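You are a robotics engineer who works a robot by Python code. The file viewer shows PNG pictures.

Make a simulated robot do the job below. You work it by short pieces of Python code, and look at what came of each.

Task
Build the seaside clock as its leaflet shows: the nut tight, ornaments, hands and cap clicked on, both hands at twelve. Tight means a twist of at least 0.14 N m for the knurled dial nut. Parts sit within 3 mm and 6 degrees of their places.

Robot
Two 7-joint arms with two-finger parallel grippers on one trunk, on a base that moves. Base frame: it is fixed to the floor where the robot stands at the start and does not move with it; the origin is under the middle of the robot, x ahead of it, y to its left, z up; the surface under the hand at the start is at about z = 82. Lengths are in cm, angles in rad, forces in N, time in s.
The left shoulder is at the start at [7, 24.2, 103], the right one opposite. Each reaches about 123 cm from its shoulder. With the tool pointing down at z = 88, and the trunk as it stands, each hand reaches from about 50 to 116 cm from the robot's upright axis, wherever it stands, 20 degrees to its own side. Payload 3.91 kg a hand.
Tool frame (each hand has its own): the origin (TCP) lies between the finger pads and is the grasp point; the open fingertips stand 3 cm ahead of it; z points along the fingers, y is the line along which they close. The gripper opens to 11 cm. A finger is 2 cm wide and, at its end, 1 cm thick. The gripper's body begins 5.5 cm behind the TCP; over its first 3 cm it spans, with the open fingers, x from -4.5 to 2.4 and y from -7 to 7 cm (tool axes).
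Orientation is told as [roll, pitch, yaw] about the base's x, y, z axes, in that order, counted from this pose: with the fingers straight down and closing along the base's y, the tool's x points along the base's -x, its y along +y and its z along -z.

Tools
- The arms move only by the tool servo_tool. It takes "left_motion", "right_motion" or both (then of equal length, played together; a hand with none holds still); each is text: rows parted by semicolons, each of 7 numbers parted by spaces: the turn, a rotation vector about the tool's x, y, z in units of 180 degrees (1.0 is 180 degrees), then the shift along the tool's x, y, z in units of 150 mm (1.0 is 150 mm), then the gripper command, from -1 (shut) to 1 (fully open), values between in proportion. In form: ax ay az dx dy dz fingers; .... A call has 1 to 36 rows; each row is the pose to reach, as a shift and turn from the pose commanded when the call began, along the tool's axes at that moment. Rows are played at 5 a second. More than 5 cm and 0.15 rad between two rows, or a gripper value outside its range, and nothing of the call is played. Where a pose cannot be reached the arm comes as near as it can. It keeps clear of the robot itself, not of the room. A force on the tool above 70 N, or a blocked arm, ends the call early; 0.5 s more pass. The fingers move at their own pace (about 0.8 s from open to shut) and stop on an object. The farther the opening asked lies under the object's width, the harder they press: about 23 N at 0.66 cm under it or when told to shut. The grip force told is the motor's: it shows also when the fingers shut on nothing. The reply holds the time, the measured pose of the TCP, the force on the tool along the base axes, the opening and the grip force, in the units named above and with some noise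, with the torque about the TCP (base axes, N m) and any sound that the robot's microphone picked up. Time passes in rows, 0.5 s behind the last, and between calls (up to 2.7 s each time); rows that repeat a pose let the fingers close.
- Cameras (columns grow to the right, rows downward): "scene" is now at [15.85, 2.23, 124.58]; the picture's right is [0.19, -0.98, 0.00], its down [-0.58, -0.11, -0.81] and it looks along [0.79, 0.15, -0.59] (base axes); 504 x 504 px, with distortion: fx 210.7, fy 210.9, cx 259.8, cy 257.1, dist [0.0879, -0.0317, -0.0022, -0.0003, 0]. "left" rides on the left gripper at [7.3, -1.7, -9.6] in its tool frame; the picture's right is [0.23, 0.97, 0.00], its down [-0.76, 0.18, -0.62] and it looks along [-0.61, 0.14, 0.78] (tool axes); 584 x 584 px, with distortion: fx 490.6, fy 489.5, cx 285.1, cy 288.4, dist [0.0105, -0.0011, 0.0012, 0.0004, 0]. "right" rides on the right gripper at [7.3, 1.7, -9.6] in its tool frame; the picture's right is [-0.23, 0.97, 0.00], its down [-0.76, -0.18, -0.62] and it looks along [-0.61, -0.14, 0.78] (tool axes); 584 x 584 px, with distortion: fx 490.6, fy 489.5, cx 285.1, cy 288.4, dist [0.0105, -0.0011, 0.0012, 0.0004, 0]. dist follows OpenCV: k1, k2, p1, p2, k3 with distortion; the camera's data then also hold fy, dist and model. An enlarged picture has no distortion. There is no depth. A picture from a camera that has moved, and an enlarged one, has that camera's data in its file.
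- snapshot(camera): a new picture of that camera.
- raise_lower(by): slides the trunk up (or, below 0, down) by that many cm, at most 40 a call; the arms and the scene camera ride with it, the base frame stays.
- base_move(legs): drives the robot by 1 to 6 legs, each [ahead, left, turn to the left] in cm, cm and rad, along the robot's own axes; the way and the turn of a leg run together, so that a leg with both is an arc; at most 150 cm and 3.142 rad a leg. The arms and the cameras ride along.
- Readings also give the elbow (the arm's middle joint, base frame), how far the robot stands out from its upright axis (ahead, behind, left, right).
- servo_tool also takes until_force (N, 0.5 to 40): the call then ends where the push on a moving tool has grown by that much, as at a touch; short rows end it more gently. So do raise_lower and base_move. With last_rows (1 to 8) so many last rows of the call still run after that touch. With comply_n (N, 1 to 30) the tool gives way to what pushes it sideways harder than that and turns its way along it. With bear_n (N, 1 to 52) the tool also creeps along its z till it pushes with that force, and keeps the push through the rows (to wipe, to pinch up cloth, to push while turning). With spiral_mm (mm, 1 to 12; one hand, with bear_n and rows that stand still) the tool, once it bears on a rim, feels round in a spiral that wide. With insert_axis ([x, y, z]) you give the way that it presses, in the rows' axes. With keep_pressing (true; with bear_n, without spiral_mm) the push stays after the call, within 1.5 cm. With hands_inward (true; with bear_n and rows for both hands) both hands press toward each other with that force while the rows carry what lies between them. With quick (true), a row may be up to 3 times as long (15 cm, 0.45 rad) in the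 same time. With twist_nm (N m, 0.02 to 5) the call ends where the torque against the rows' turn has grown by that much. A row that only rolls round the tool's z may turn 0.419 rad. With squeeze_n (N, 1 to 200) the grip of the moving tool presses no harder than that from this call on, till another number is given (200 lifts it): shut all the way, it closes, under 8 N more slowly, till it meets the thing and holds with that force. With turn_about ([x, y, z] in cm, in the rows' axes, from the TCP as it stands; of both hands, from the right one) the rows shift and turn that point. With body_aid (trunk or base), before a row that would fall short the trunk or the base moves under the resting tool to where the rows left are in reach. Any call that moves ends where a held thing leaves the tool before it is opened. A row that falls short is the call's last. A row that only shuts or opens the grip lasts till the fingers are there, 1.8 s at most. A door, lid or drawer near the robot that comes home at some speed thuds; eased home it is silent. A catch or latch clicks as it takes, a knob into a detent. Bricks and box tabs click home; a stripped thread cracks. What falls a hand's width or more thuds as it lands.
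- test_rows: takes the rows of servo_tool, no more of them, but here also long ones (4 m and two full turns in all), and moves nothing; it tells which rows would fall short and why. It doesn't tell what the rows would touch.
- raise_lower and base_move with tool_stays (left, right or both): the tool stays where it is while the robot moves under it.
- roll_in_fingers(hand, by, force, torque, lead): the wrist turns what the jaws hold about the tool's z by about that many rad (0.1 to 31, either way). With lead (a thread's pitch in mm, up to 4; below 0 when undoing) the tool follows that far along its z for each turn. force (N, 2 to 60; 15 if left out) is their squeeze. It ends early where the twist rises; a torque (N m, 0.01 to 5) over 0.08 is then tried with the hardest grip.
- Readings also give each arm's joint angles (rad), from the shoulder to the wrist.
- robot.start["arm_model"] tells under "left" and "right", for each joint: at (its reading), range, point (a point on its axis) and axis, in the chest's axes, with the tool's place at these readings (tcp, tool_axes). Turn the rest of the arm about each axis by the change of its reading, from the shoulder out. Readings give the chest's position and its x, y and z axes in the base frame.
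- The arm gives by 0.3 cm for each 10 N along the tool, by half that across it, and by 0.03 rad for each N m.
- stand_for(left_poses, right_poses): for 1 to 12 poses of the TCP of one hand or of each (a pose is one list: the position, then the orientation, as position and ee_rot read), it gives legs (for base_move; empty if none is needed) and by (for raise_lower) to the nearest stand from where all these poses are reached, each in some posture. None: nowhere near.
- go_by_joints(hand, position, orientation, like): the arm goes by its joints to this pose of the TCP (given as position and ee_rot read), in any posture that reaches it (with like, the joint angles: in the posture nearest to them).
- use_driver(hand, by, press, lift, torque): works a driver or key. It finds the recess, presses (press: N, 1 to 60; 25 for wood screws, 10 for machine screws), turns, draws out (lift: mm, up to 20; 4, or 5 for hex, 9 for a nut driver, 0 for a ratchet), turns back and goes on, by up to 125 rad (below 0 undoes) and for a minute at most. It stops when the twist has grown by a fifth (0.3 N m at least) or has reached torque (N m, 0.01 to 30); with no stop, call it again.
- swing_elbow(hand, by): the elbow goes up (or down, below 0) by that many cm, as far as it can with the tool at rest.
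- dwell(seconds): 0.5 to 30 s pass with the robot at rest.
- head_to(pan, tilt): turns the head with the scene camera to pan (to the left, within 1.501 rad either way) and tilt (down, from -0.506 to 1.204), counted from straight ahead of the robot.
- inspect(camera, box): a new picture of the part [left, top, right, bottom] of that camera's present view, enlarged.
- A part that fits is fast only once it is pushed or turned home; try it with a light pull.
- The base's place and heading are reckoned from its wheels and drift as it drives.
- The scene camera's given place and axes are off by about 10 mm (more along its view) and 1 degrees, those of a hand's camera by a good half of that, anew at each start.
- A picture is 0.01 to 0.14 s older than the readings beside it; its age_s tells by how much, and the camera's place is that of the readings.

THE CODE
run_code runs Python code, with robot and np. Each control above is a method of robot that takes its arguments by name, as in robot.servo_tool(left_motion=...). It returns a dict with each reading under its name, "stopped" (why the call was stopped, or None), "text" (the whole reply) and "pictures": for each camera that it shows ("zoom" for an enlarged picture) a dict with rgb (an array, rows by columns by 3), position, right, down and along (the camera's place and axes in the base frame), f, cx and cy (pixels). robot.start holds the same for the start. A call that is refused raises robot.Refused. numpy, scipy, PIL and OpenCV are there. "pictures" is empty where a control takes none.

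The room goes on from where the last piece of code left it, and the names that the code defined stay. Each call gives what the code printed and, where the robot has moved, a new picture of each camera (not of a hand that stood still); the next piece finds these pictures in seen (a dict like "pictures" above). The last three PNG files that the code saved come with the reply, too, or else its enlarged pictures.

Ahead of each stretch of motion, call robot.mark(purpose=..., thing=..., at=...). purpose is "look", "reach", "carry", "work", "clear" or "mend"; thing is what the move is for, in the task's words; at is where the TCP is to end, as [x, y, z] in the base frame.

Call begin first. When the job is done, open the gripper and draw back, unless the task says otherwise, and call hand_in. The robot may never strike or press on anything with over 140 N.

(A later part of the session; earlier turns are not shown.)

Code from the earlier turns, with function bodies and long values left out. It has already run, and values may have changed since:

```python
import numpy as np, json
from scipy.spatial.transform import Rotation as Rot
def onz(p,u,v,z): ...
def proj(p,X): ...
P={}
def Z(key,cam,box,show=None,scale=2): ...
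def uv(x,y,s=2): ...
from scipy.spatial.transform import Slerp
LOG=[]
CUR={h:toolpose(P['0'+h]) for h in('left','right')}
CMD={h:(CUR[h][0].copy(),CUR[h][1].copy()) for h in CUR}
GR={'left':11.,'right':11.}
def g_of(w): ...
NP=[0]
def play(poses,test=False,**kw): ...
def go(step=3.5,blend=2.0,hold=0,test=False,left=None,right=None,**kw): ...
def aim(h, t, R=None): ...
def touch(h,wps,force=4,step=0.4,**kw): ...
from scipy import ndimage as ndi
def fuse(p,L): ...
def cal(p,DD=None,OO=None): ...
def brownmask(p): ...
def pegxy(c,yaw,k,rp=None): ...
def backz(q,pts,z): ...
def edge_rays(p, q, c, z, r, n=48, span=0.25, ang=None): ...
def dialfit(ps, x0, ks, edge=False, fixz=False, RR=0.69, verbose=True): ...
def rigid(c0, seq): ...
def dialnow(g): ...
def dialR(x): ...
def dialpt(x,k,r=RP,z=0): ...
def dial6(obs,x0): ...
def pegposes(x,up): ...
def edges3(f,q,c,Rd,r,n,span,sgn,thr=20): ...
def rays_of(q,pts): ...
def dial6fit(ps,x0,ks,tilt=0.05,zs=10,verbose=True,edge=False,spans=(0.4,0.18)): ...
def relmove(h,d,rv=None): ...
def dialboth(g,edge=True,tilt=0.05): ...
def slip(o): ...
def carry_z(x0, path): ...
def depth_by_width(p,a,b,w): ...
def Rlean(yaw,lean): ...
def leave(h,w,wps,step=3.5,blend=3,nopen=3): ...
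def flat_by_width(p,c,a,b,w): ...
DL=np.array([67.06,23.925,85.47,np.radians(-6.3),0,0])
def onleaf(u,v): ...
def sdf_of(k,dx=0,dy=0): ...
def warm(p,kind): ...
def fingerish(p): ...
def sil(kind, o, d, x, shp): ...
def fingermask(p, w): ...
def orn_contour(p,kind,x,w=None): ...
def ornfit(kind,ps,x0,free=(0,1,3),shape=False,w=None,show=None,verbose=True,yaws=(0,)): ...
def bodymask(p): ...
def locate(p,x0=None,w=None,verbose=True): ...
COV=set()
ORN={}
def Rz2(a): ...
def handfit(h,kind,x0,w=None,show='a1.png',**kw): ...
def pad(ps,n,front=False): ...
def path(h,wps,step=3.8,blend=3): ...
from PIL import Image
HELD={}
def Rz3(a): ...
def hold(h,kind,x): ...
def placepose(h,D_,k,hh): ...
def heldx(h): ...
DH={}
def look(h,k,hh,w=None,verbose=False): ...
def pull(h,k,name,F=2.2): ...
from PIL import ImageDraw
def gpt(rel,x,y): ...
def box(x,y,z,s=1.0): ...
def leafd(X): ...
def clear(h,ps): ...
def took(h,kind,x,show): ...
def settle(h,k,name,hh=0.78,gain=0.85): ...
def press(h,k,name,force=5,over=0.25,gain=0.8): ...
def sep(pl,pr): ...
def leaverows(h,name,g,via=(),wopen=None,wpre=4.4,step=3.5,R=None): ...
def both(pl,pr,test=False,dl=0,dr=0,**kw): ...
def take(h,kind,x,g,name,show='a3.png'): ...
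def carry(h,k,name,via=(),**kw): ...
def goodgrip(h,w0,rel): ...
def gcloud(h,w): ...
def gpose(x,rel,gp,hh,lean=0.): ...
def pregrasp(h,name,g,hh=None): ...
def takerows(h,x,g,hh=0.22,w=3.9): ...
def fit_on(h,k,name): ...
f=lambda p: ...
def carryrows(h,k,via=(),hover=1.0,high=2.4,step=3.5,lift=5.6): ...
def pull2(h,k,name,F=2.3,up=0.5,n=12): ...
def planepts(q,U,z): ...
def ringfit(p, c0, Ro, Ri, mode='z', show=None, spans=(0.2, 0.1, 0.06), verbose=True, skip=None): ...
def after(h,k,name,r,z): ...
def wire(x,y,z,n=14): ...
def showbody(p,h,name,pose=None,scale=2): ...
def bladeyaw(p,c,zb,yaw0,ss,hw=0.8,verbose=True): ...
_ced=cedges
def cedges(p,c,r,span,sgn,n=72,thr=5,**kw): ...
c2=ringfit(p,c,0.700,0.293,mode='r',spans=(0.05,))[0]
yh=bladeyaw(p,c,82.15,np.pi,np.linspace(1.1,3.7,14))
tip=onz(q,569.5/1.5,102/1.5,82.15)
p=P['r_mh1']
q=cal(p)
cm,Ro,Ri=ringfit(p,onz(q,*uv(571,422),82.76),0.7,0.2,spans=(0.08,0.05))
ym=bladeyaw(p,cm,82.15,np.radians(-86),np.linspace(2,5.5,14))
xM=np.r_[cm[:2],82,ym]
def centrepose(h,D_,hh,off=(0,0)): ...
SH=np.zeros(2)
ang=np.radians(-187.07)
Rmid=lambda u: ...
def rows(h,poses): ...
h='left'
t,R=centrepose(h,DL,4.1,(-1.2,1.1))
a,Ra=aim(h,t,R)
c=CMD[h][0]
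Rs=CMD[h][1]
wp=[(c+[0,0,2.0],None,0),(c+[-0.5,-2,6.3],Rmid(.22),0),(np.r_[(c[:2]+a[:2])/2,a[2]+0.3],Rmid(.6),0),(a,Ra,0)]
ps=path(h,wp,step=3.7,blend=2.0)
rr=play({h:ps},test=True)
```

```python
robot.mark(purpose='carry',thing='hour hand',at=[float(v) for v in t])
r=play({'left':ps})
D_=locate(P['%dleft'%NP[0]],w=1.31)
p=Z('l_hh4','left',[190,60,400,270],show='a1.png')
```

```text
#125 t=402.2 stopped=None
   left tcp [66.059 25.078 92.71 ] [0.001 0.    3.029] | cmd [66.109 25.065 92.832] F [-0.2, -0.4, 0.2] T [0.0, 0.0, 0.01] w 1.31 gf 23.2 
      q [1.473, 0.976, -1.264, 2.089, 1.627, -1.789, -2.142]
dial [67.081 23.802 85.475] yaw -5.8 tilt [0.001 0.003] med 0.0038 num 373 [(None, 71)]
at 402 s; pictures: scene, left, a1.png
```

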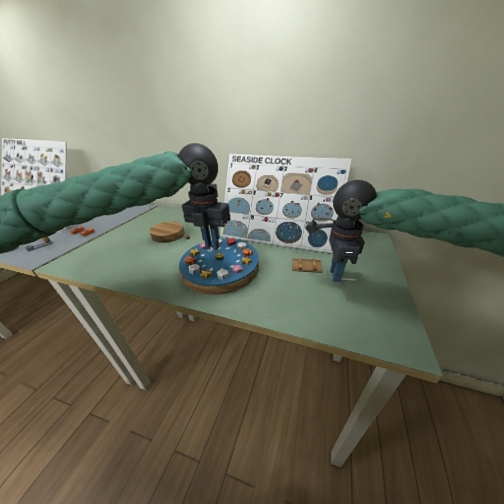

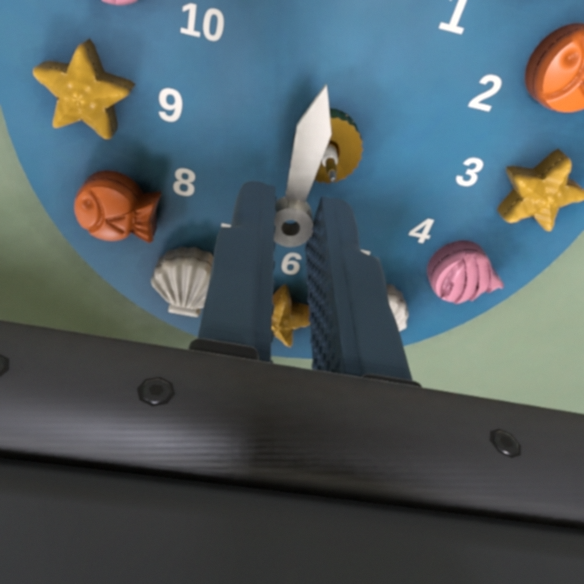

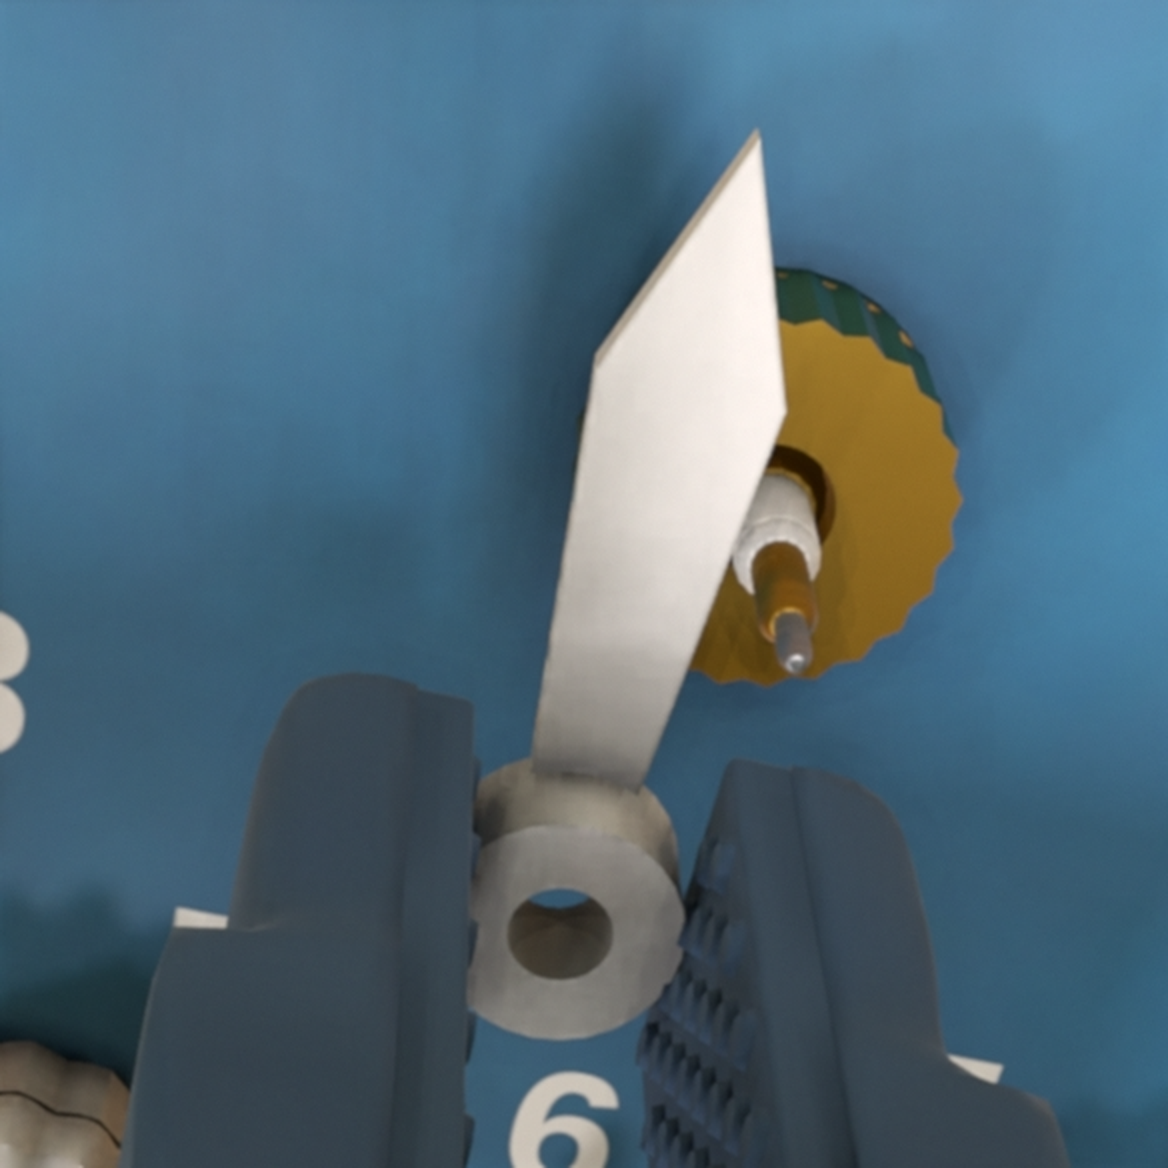

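```python
p=P['l_hh4'];q=cal(p);hx=heldx('left')
c,Ro,Ri=ringfit(p,hx[:3]+[0,0,0.78],0.7,0.293,show='a1.png',spans=(0.07,0.05));c2=ringfit(p,c,0.700,0.2935,mode='r',spans=(0.05,))[0]
yh=bladeyaw(p,c2,c2[2]-0.63,hx[3],np.linspace(1.1,3.7,14));print(hx,c2-[0,0,.78],np.degrees(hx[3]),'tip',np.linalg.norm((onz(q,*uv(759,131),c2[2]-0.63)-c2)[:2]))
DP={'125':D_}
keys=['66right','70right','85right','91right','94right','53right','95left','49left']
im=Image.new('RGB',(1200,600));ORG={}
cov=set(COV)
for i,k in enumerate(keys):
    pp=P[k];DP[k]=locate(pp,w=2.9,verbose=False);u=proj(cal(pp),DP[k][:3]+[0,0,3.0])[0];o=(int(u[0])-15,int(u[1])-15);ORG[k]=o
    im.paste(Image.fromarray(pp['rgb']).crop((o[0],o[1],o[0]+30,o[1]+30)).resize((300,300),Image.BICUBIC),(300*(i%4),300*(i//4)))
    u=proj(cal(pp),DP[k][:3]+[0,0,3.28])[0];d=ImageDraw.Draw(im);x,y=(u-o+.5)*10+[300*(i%4),300*(i//4)];d.ellipse([x-2,y-2,x+2,y+2],fill=(255,0,255))
im.save('a2.png')
print('pin here',onz(q,*uv(796,659),D_[2]+3.27)-D_[:3])
```

```text
ring [66.    25.088 90.238] Ro 0.6994 Ri 0.2945 n 51 72 med 0.0015
ring [66.004 25.089 90.245] Ro 0.7 Ri 0.2935 n 51 72 med 0.0018
blade yaw -5.76 n 14 offs [-0.    -0.    -0.005 -0.005 -0.005  0.01   0.01 ] w [0.72 0.78 0.85 0.91 0.99 0.92 0.6 ]
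[66.001 25.088 89.458 -0.103] [66.004 25.089 89.465] -5.893034377811235 tip 4.2286232605528715
pin here [0.023 0.028 3.27 ]
at 402 s; pictures: a1.png, a2.png
```

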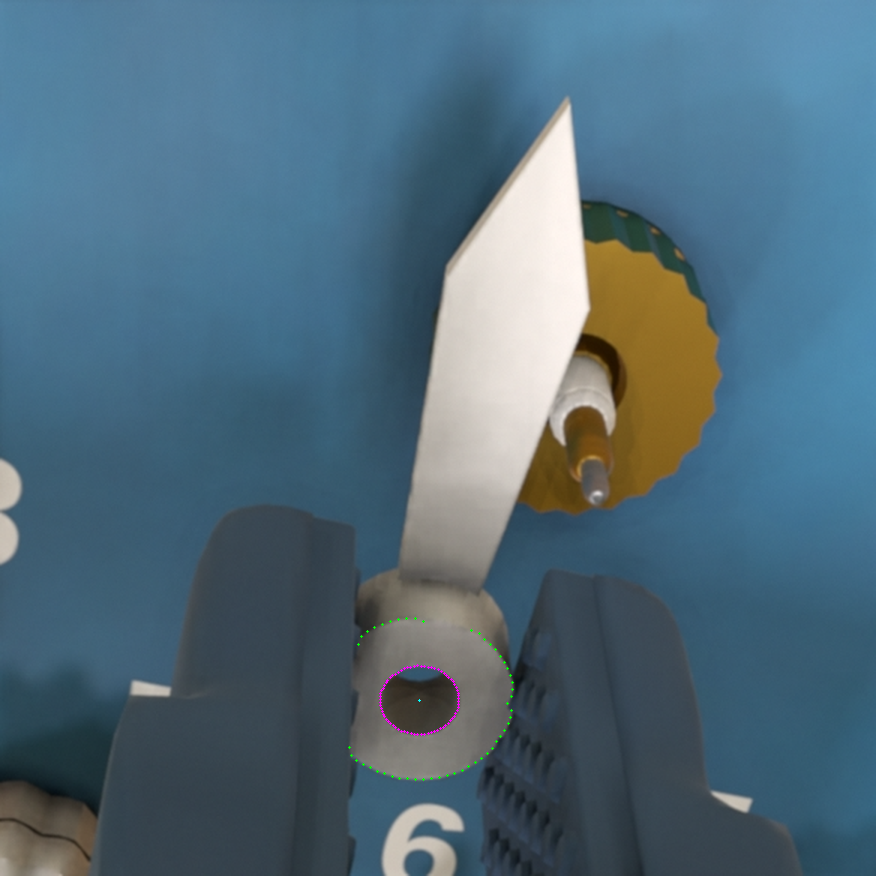

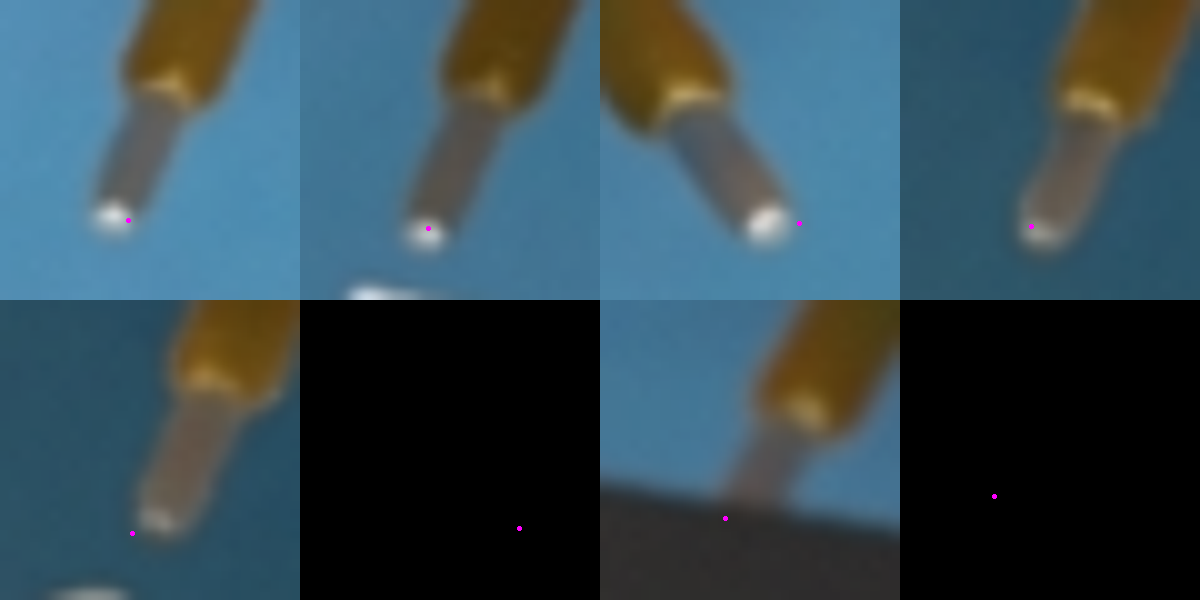

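```python
SH=np.array([0.02,0.03])
def lookc(h,hh,verbose=False):
    p=P['%d%s'%(NP[0],h)];D_=locate(p,w=LOG[-1][h+'_grip_width'],verbose=verbose);DH[h]=D_
    t,R=centrepose(h,D_,hh);e=t-CUR[h][0];er=np.degrees(Rot.from_matrix(R@CUR[h][1].T).as_rotvec())
    print(h,'shaft: lateral err',e[:2].round(3),'base above dial',round(hh-e[2],3),'rot err',er.round(2),'dial',D_[:3],np.degrees(D_[3]).round(2))
    return e,R
h='left';e,R=lookc(h,3.55);c=CMD[h][0]
robot.mark(purpose='carry',thing='hour hand',at=[float(v) for v in CUR[h][0]+e])
r=go(step=0.7,blend=0.3,left=[(c+[e[0]*.85,e[1]*.85,e[2]*0.3],None,0),(c+e,None,0)])
e,R=lookc(h,3.55,True)
p=Z('l_hh5','left',[240,130,350,240],show='a1.png')
```

```text
left shaft: lateral err [ 1.129 -1.256] base above dial 3.983 rot err [-0.11  0.23  0.09] dial [67.081 23.802 85.475] -5.8
#126 t=403.5 stopped=None
   left tcp [67.225 23.864 92.196] [0.001 0.001 3.03 ] | cmd [67.238 23.81  92.398] F [0.1, 0.3, 0.0] T [-0.03, 0.02, -0.01] w 1.31 gf 22.9 
      q [1.508, 0.946, -1.3, 2.061, 1.635, -1.777, -2.136]
dial [67.132 23.8   85.413] yaw -5.72 tilt [0.    0.003] med 0.0035 num 445 [(None, 53)]
left shaft: lateral err [ 0.01 -0.04] base above dial 3.531 rot err [-0.1   0.24  0.12] dial [67.132 23.8   85.413] -5.72
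at 403 s; pictures: scene, left, a1.png
```

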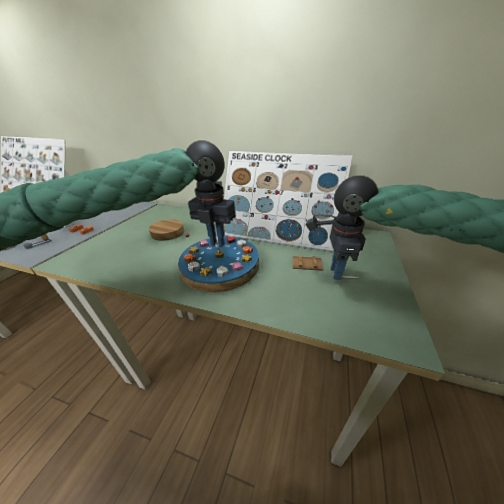

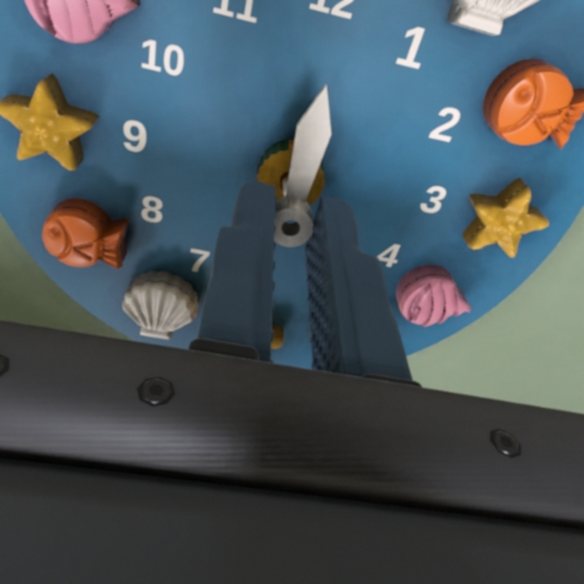

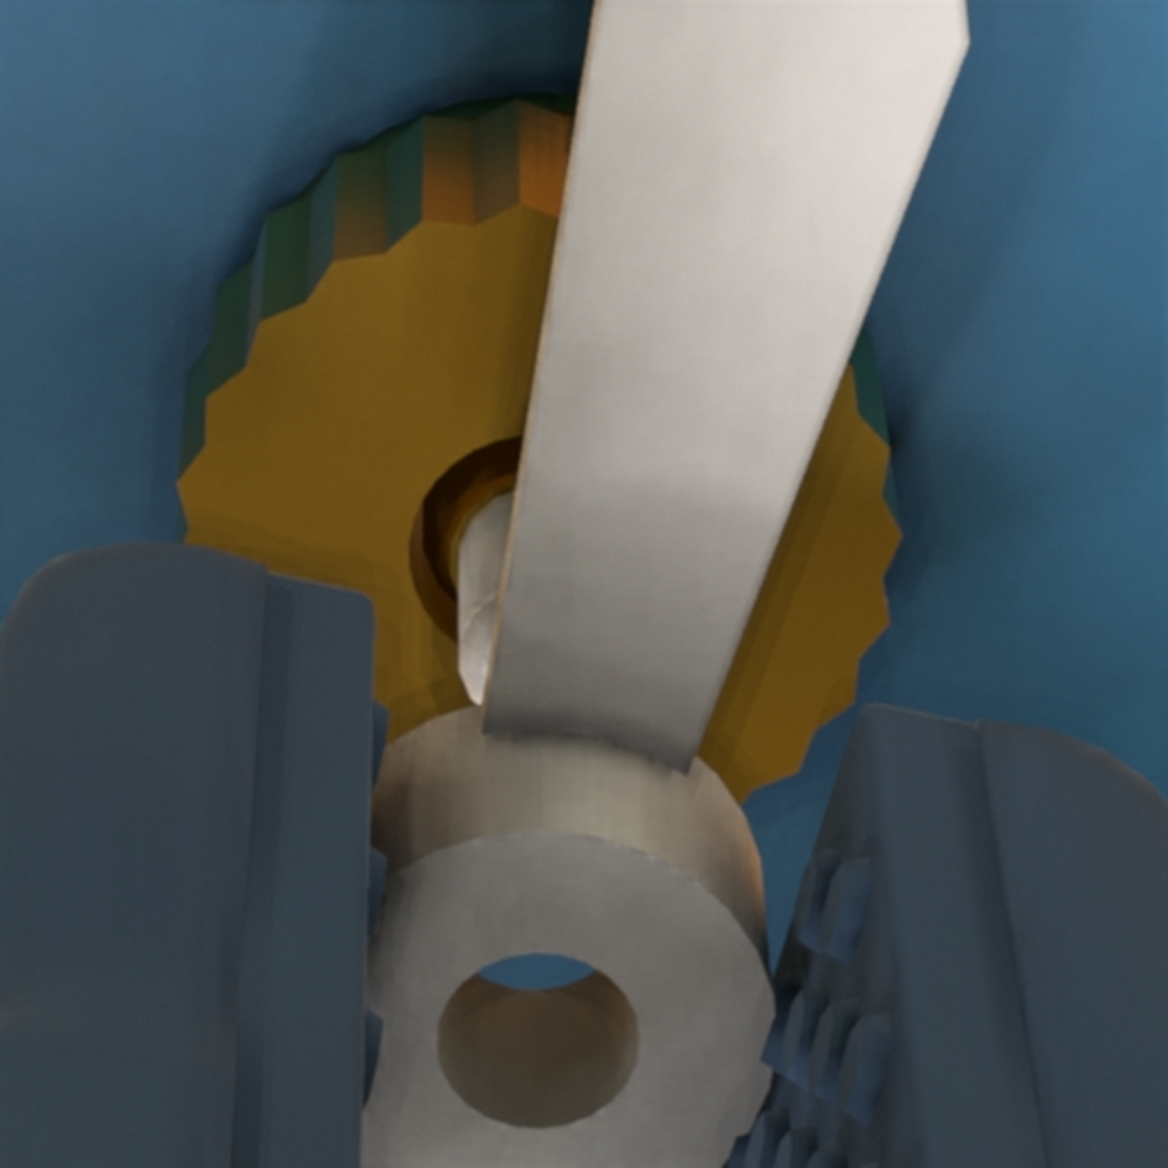

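```python
h='left';e,R=lookc(h,3.4);c=CMD[h][0]
robot.mark(purpose='work',thing='hour hand onto the white sleeve',at=[float(v) for v in centrepose(h,DH[h],1.05)[0]])
r=touch(h,[(c+e*[.8,.8,1],None,0),(c+e*[.8,.8,1]+[0,0,-2.45],None,0)],force=4,step=0.25)
e,R=lookc(h,1.05,True)
p=Z('l_hh6','left',[240,150,350,260],show='a1.png')
p=Z('s_c','scene',[195,228,245,278],show='a2.png')
```

```text
left shaft: lateral err [ 0.01 -0.04] base above dial 3.531 rot err [-0.1   0.24  0.12] dial [67.132 23.8   85.413] -5.72
#127 t=406.1 stopped=stopped in row 11 (left hand): the force on the tool changed by as much as was asked; the 
   left tcp [67.208 23.789 90.484] [ 0.    -0.001  3.029] | cmd [67.246 23.778 89.817] F [-0.8, 0.4, 0.7] T [0.02, 0.03, -0.01] w 1.31 gf 23.4 
      q [1.484, 0.948, -1.307, 2.066, 1.611, -1.761, -2.138]
dial [67.07  23.816 85.495] yaw -5.73 tilt [0.    0.003] med 0.0037 num 465 [(None, 31)]
left shaft: lateral err [-0.041  0.05 ] base above dial 1.737 rot err [-0.17  0.14  0.12] dial [67.07  23.816 85.495] -5.73
at 406 s; pictures: scene, left, a1.png, a2.png
```

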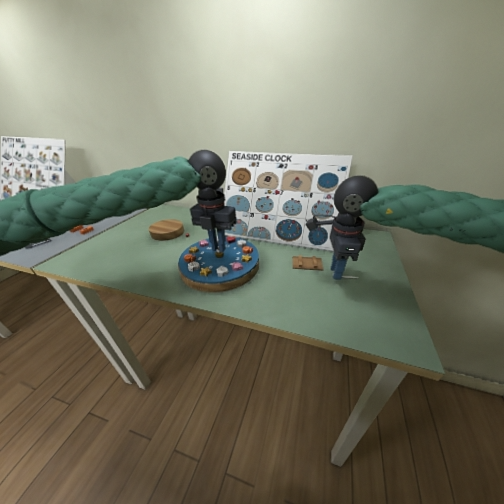

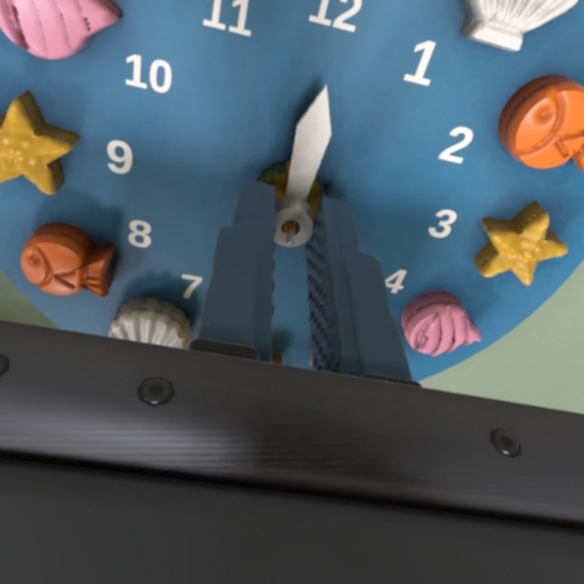

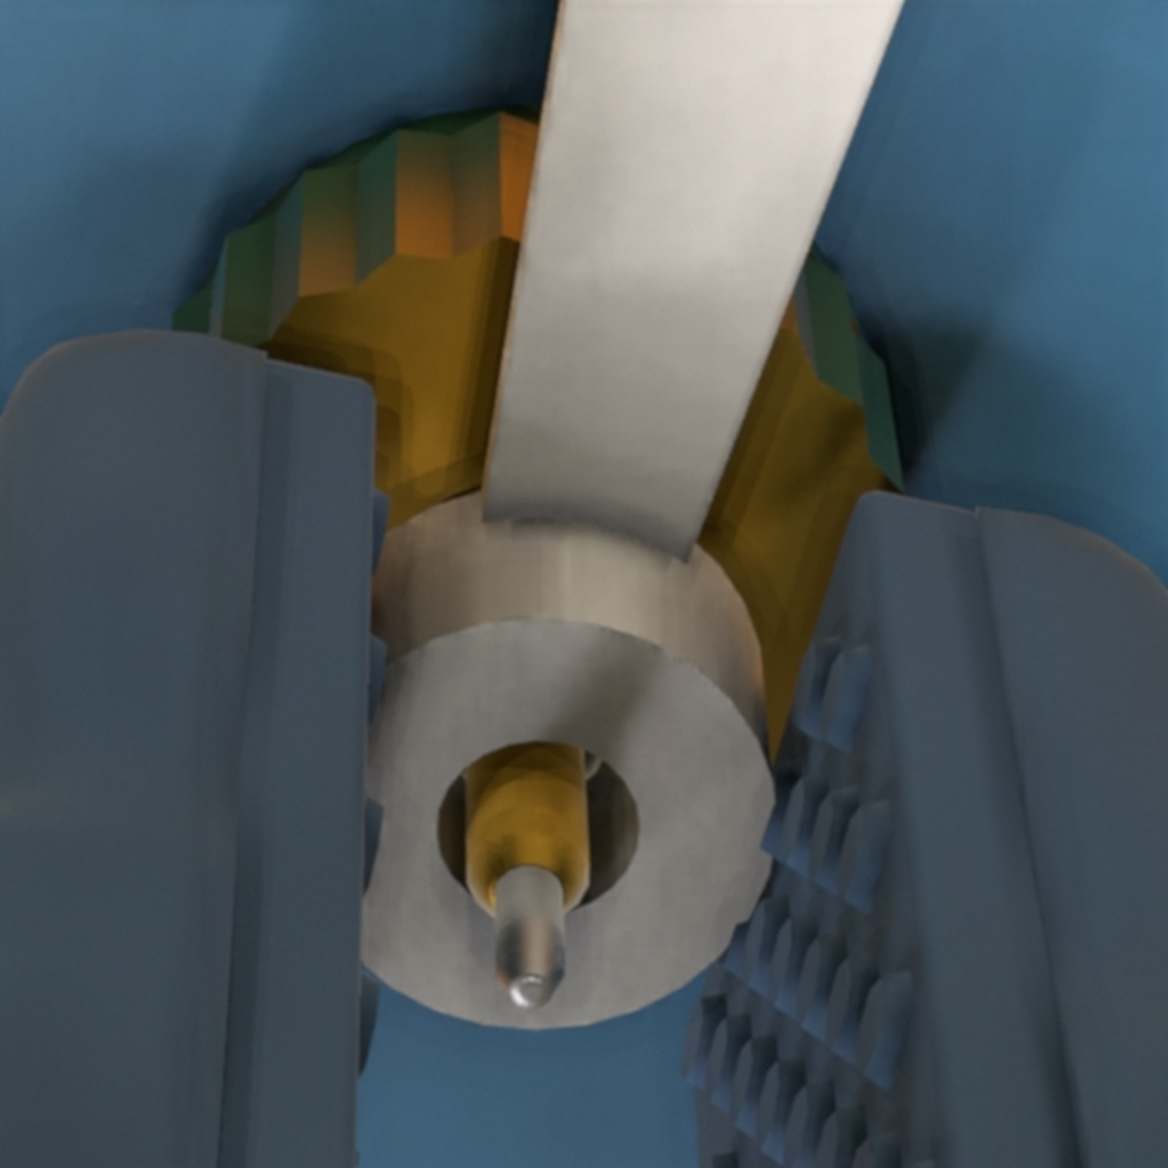

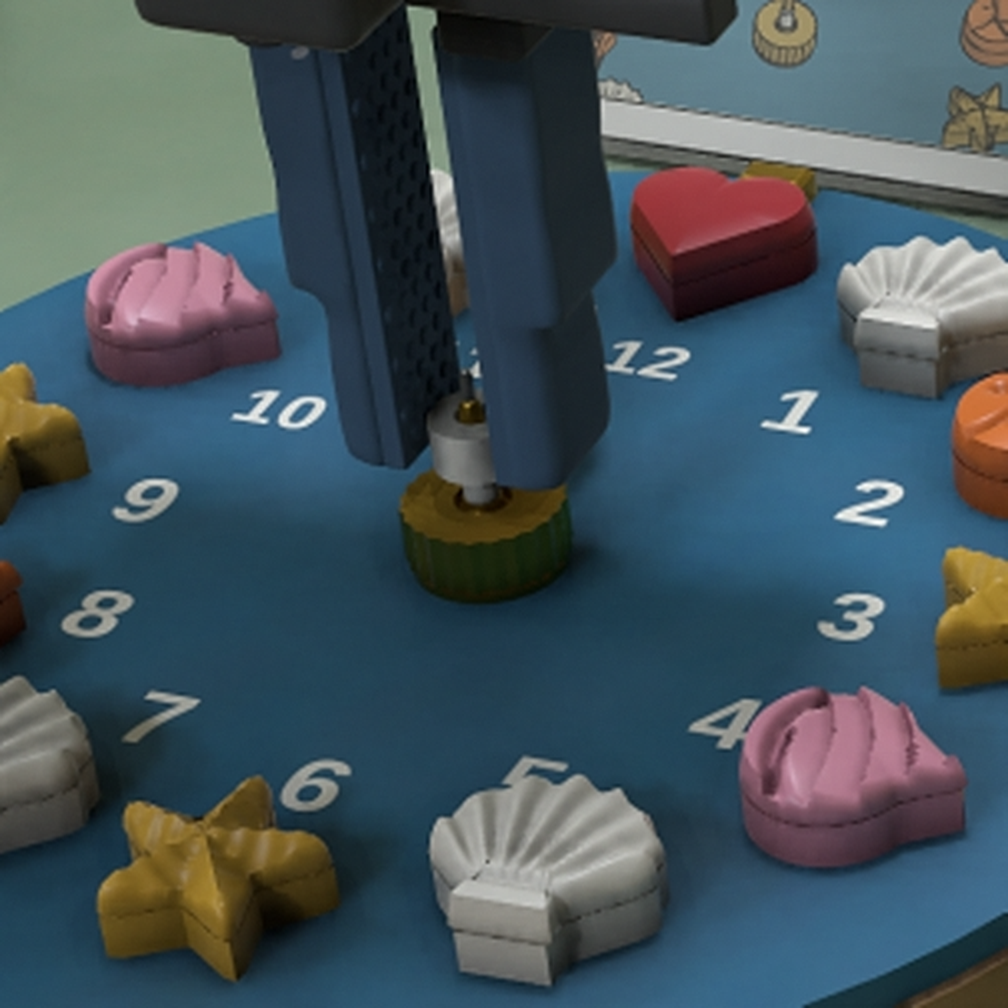

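```python
h='left';e,R=lookc(h,1.76);c=CMD[h][0]
robot.mark(purpose='work',thing='hour hand onto the white sleeve',at=[float(v) for v in centrepose(h,DH[h],1.1)[0]])
off=CMD[h][0]-CUR[h][0]
ps=path(h,[(c+[e[0],e[1],0.0],None,0),(c+[e[0],e[1],-0.95],None,0)],step=0.16,blend=0.03)
r=play({h:pad(ps,len(ps)+2)},until_force=10)
if r['stopped']: CMD[h]=(CUR[h][0]+off,CMD[h][1])
e,R=lookc(h,1.05,True)
p=Z('l_hh7','left',[240,170,350,280],show='a1.png')
p=Z('s_c','scene',[195,228,245,278],show='a2.png')
```

```text
left shaft: lateral err [-0.039  0.05 ] base above dial 1.737 rot err [-0.17  0.14  0.12] dial [67.07  23.816 85.495] -5.73
#128 t=408.6 stopped=stopped in row 10 (left hand): the force on the tool changed by as much as was asked; the 
    heard: snap
   left tcp [67.134 23.818 89.914] [ 0.    -0.001  3.029] | cmd [67.182 23.786 89.736] F [-1.3, 0.7, 2.4] T [0.0, 0.06, -0.02] w 1.31 gf 23.5 
      q [1.475, 0.949, -1.309, 2.068, 1.602, -1.756, -2.14]
dial [67.074 23.831 85.53 ] yaw -5.77 tilt [0.    0.003] med 0.0035 num 470 [(None, 24)]
left shaft: lateral err [0.038 0.037] base above dial 1.133 rot err [-0.17  0.17  0.12] dial [67.074 23.831 85.53 ] -5.77
at 409 s; pictures: scene, left, a1.png, a2.png
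```

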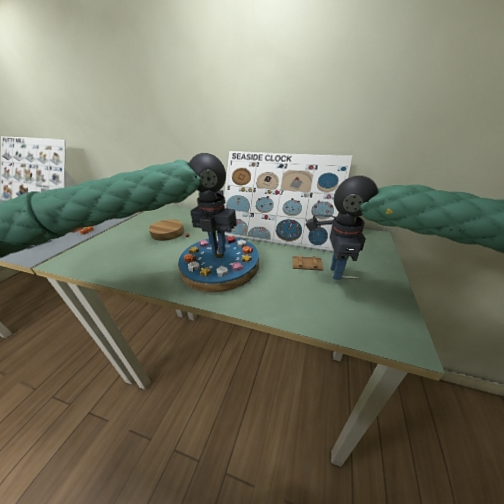

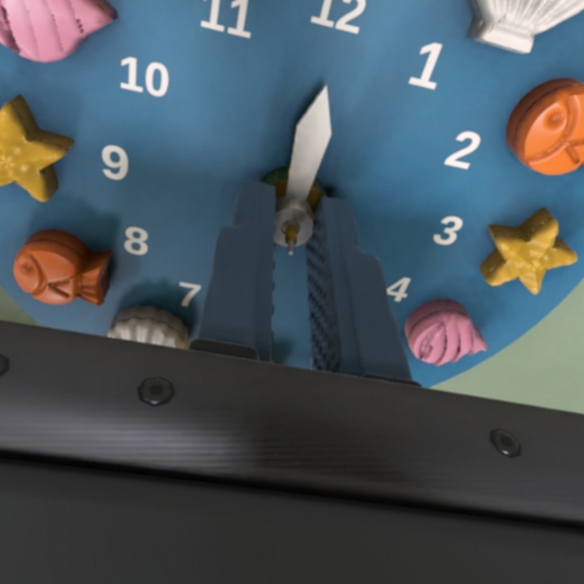

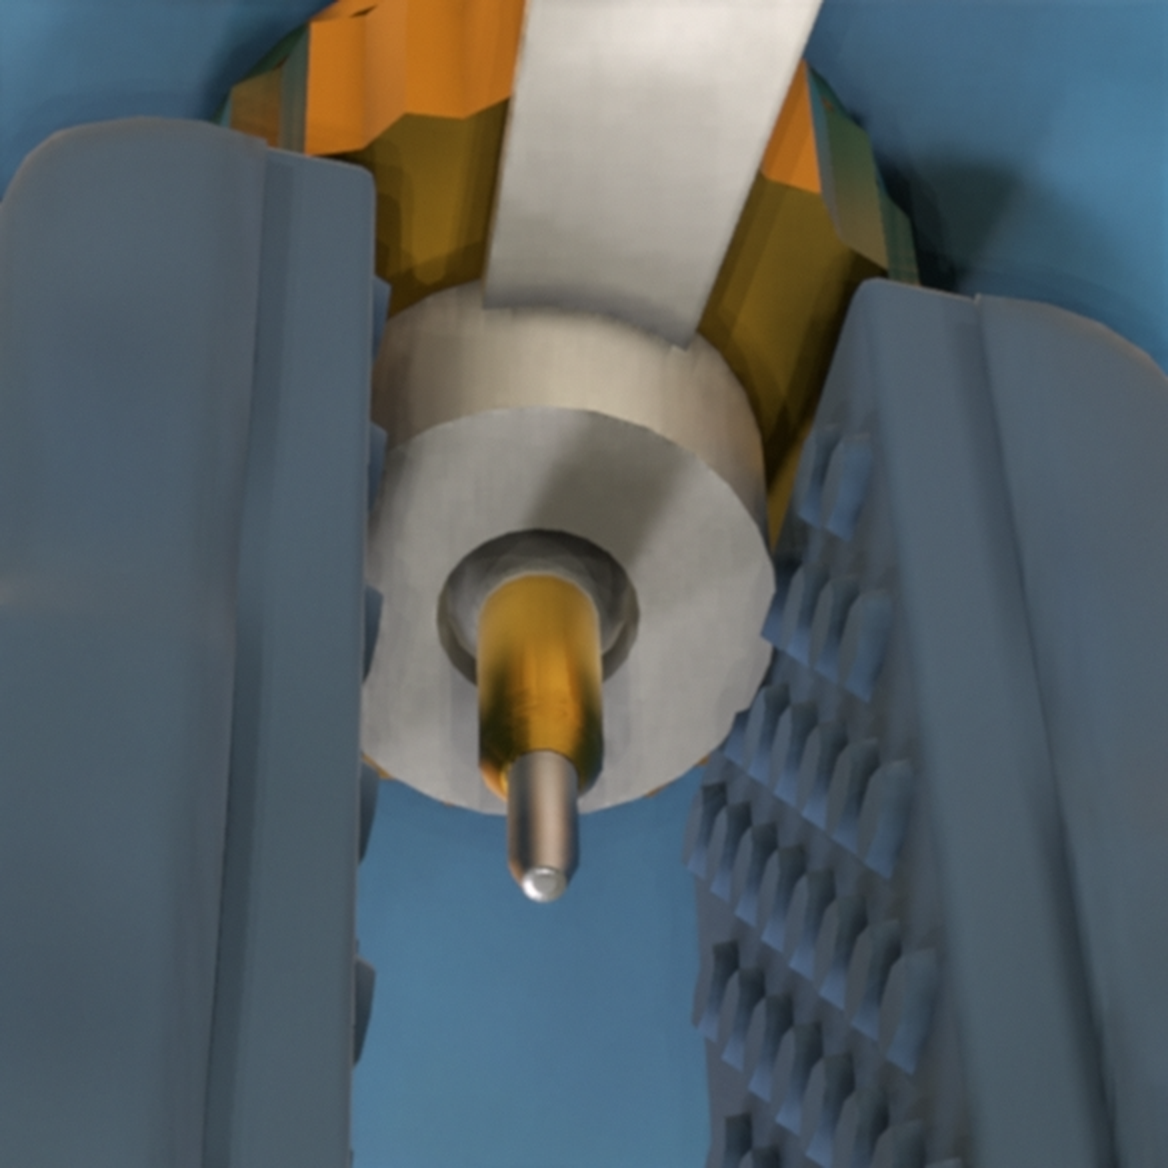

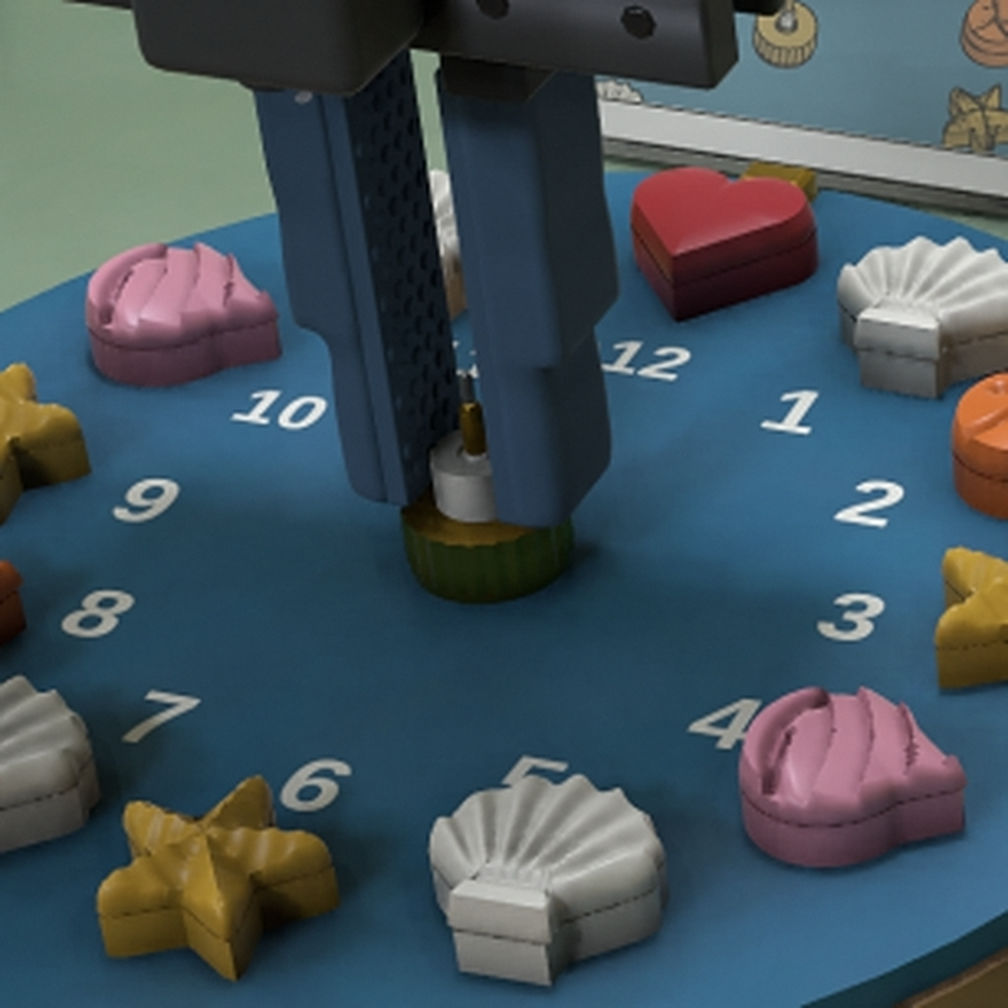

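```python
h='left';c,Rq=CMD[h]
robot.mark(purpose='work',thing='hour hand: light pull',at=[float(v) for v in CUR[h][0]])
r=play({h:[(c+[0,0,z],Rq,0) for z in(0.04,0.08,0.115,0.115,0.115)]})
e,R=lookc(h,1.13)
p=Z('s_cap','scene',[145,205,205,265],show='a1.png')
```

```text
#129 t=409.8 stopped=None
   left tcp [67.144 23.853 89.934] [ 0.001 -0.     3.029] | cmd [67.146 23.764 90.232] F [-0.9, 1.2, -1.1] T [0.05, 0.07, 0.02] w 1.31 gf 23.0 
      q [1.475, 0.949, -1.307, 2.07, 1.602, -1.756, -2.14]
left shaft: lateral err [0.024 0.007] base above dial 1.151 rot err [-0.14  0.16  0.13] dial [67.072 23.832 85.531] -5.76
at 410 s; pictures: scene, a1.png
```

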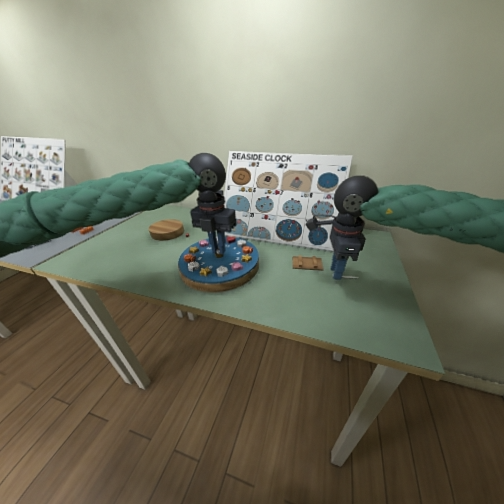

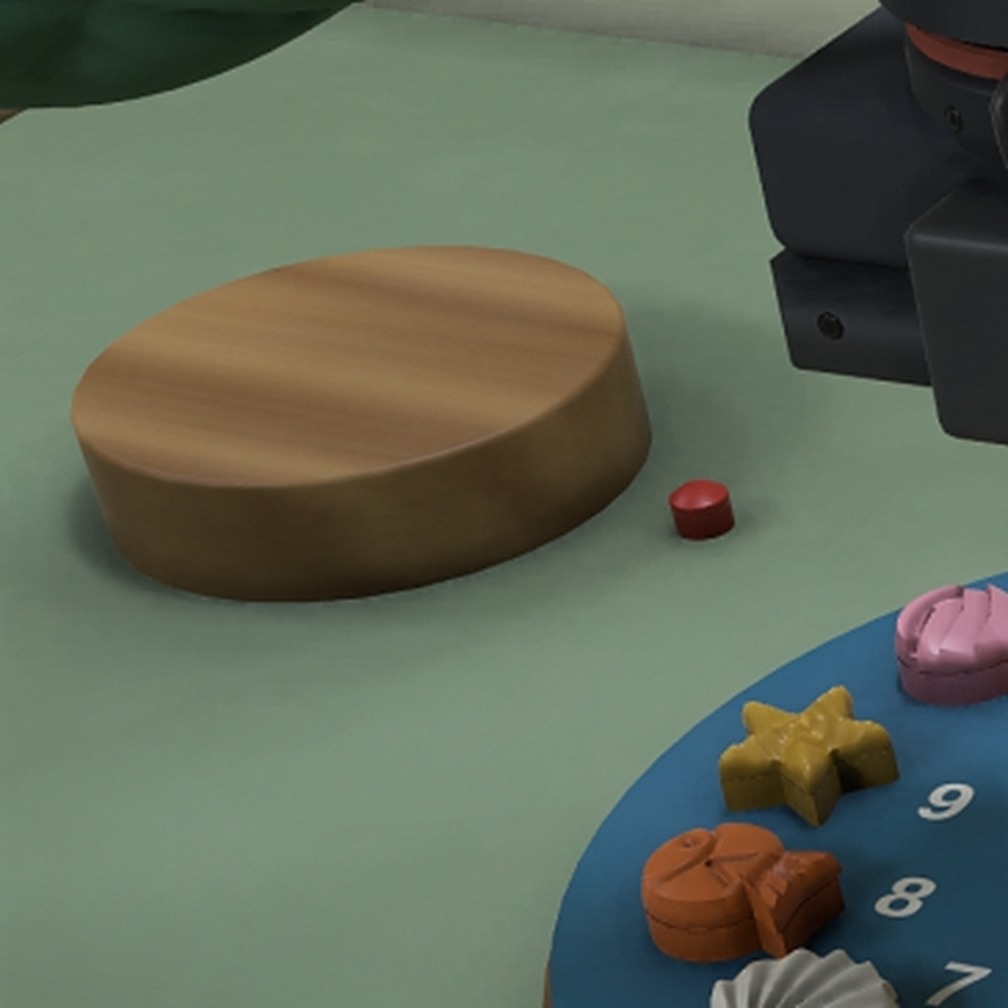

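```python
q=cal(P['s_cap']);top=onz(q,*uv(699,494),82.9);print('cap',top,onz(q,*uv(707,539),82.0),'stand edge',onz(q,*uv(650,440),82),onz(q,*uv(600,510),82))
for h in('left','right'): CMD[h]=(CUR[h][0].copy(),CUR[h][1].copy())
p=Z('r_mh2','right',[190,150,400,360]);cm,Ro,Ri=ringfit(p,np.r_[xM[:2],82.78],0.7,0.207,spans=(0.15,0.05));ym=bladeyaw(p,cm,82.15,xM[3],np.linspace(2,5.5,14));xM=np.r_[cm[:2],82,ym]
pr,tR=takerows('right',xM,'hub',hh=0.2,w=2.3);pr=pr+pr[-1:]
ORN['cap']=('cap',np.array([82.0,42.05,82,np.radians(-100)]))
h='left';aL,RL=pregrasp(h,'cap','hub',1.3);c=CMD[h][0];sl=Slerp([0,1],Rot.from_matrix([CMD[h][1],RL]));Ru=lambda u:sl([u]).as_matrix()[0]
g0=GR[h];pl=leave(h,2.4,[(c+[0,0,3.7],None,2.4),(np.r_[74.5,34,c[2]+3.0],Ru(.55),2.5),(aL+[0,0,3.0],RL,2.6),(aL,RL,2.6)],step=3.6,blend=1.3,nopen=2);GR[h]=g0
print(np.round([np.r_[p_[0],np.linalg.norm(p_[0][:2]-DL[:2]),np.linalg.norm(p_[0][:2]-[83.5,50.9])] for p_ in pl],1));print(clear(h,pl))
rr=both(pl,pr,test=True)
```

```text
cap [82.175 42.118 82.9  ] [81.747 41.915 82.   ] stand edge [85.956 45.415 82.   ] [82.606 44.962 82.   ]
ring [ 67.348 -10.547  82.78 ] Ro 0.6982 Ri 0.2066 n 71 72 med 0.001
blade yaw -86.1 n 14 offs [0.    0.005 0.    0.    0.    0.    0.   ] w [0.64 0.67 0.66 0.68 0.7  0.7  0.5 ]
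right take hub shift [ 0.07 -0.11 -0.81] turn -0.1
[[67.1 23.9 89.9  0.  31.6]
 [67.1 23.9 89.9  0.  31.6]
 [67.1 23.9 90.7  0.  31.6]
 [67.1 23.9 92.6  0.  31.6]
 [67.8 24.8 93.6  1.1 30.5]
 [68.9 26.2 93.5  3.  28.7]
 [70.  27.7 93.4  4.8 26.8]
 [71.  29.2 93.3  6.6 25. ]
 [72.1 30.7 93.2  8.5 23.2]
 [73.2 32.2 93.1 10.3 21.4]
 [74.3 33.7 92.9 12.1 19.6]
 [75.5 35.1 92.4 14.1 17.7]
 [76.9 36.6 91.8 16.  15.8]
 [78.2 38.  91.1 18.  13.9]
 [79.6 39.4 90.5 19.9 12.1]
 [80.9 40.9 89.8 21.9 10.4]
 [81.9 42.  88.9 23.4  9.1]
 [82.  42.  87.1 23.5  9. ]
 [82.  42.  86.3 23.5  9. ]]
[13.7 13.7 14.1 15.  15.  14.2 13.6 13.1 13.2 12.4 11.5 10.6 10.1  9.5
  8.9  9.   9.6  9.2  8.9]
sep [17.4 17.5 17.5 17.5 18.5 20.1 21.2 22.5 24.1 25.9 27.9 29.9 31.7 33.6
 35.6 37.6 38.8 38.8 38.7]
every row is in reach
at 410 s; pictures: scene, 723_zoom.png
```

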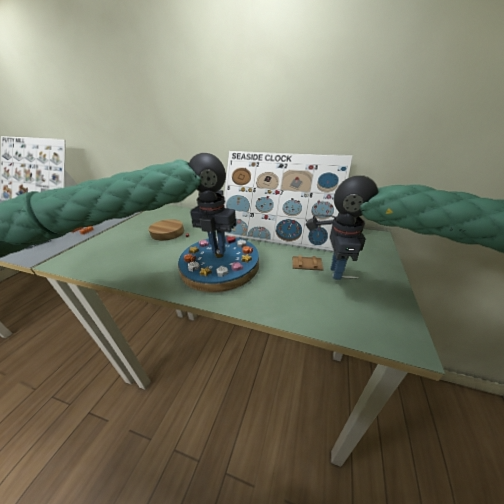

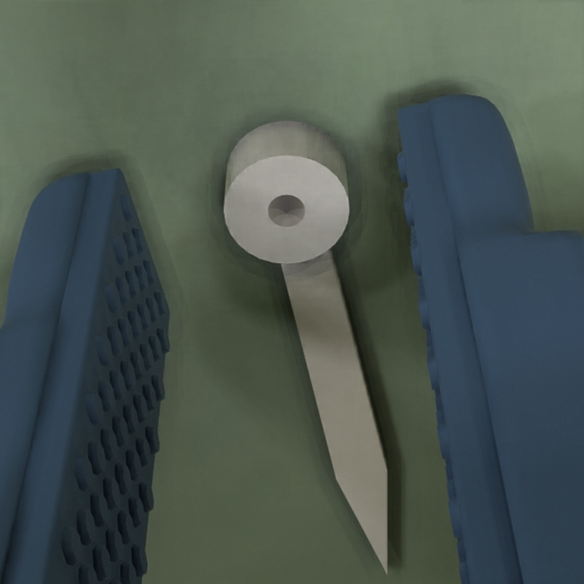

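```python
robot.mark(purpose='reach',thing='minute hand (left hand goes for the cap)',at=[float(v) for v in tR])
r=both(pl,pr)
p=Z('r_mh3','right',[190,150,400,360]);q=cal(p)
cm,Ro,Ri=ringfit(p,np.r_[xM[:2],82.78],0.7,0.207,spans=(0.18,0.08,0.05),show='a1.png');c2=ringfit(p,cm,0.699,0.2067,mode='r',spans=(0.05,))[0];ym=bladeyaw(p,c2,c2[2]-.63,xM[3],np.linspace(2.5,5.5,14),hw=0.55)
p=Z('l_cap1','left',[235,130,355,250],show='a2.png')
p=Z('s_c','scene',[175,220,265,310],show='a3.png')
```

```text
#130 t=414.2 stopped=None
   left tcp [82.011 42.103 86.486] [ 0.004  0.001 -1.748] | cmd [82.   42.05 86.3 ] F [0.8, -0.4, 0.1] T [-0.02, -0.02, 0.0] w 2.48 gf 0.0 
      q [1.456, 1.009, -1.33, 1.651, 1.513, -1.709, -1.117]
   right tcp [ 67.396 -10.558  85.139] [-0.01  -0.007 -1.501] | cmd [ 67.348 -10.547  85.2  ] F [-0.1, -0.8, 0.6] T [0.0, 0.04, 0.0] w 1.32 gf 23.2 
      q [1.522, 0.73, -1.454, 2.033, -1.567, 1.667, -0.339]
ring [ 67.374 -10.504  82.78 ] Ro 0.6984 Ri 0.2015 n 54 45 med 0.0035
ring [ 67.37  -10.522  82.755] Ro 0.699 Ri 0.2067 n 54 45 med 0.0027
blade yaw -88.59 n 11 offs [ 0.007  0.034  0.    -0.031 -0.014 -0.052] w [0.44 0.45 0.34 0.25 0.26 0.1 ]
at 414 s; pictures: scene, right, left, a1.png, a2.png, a3.png
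```

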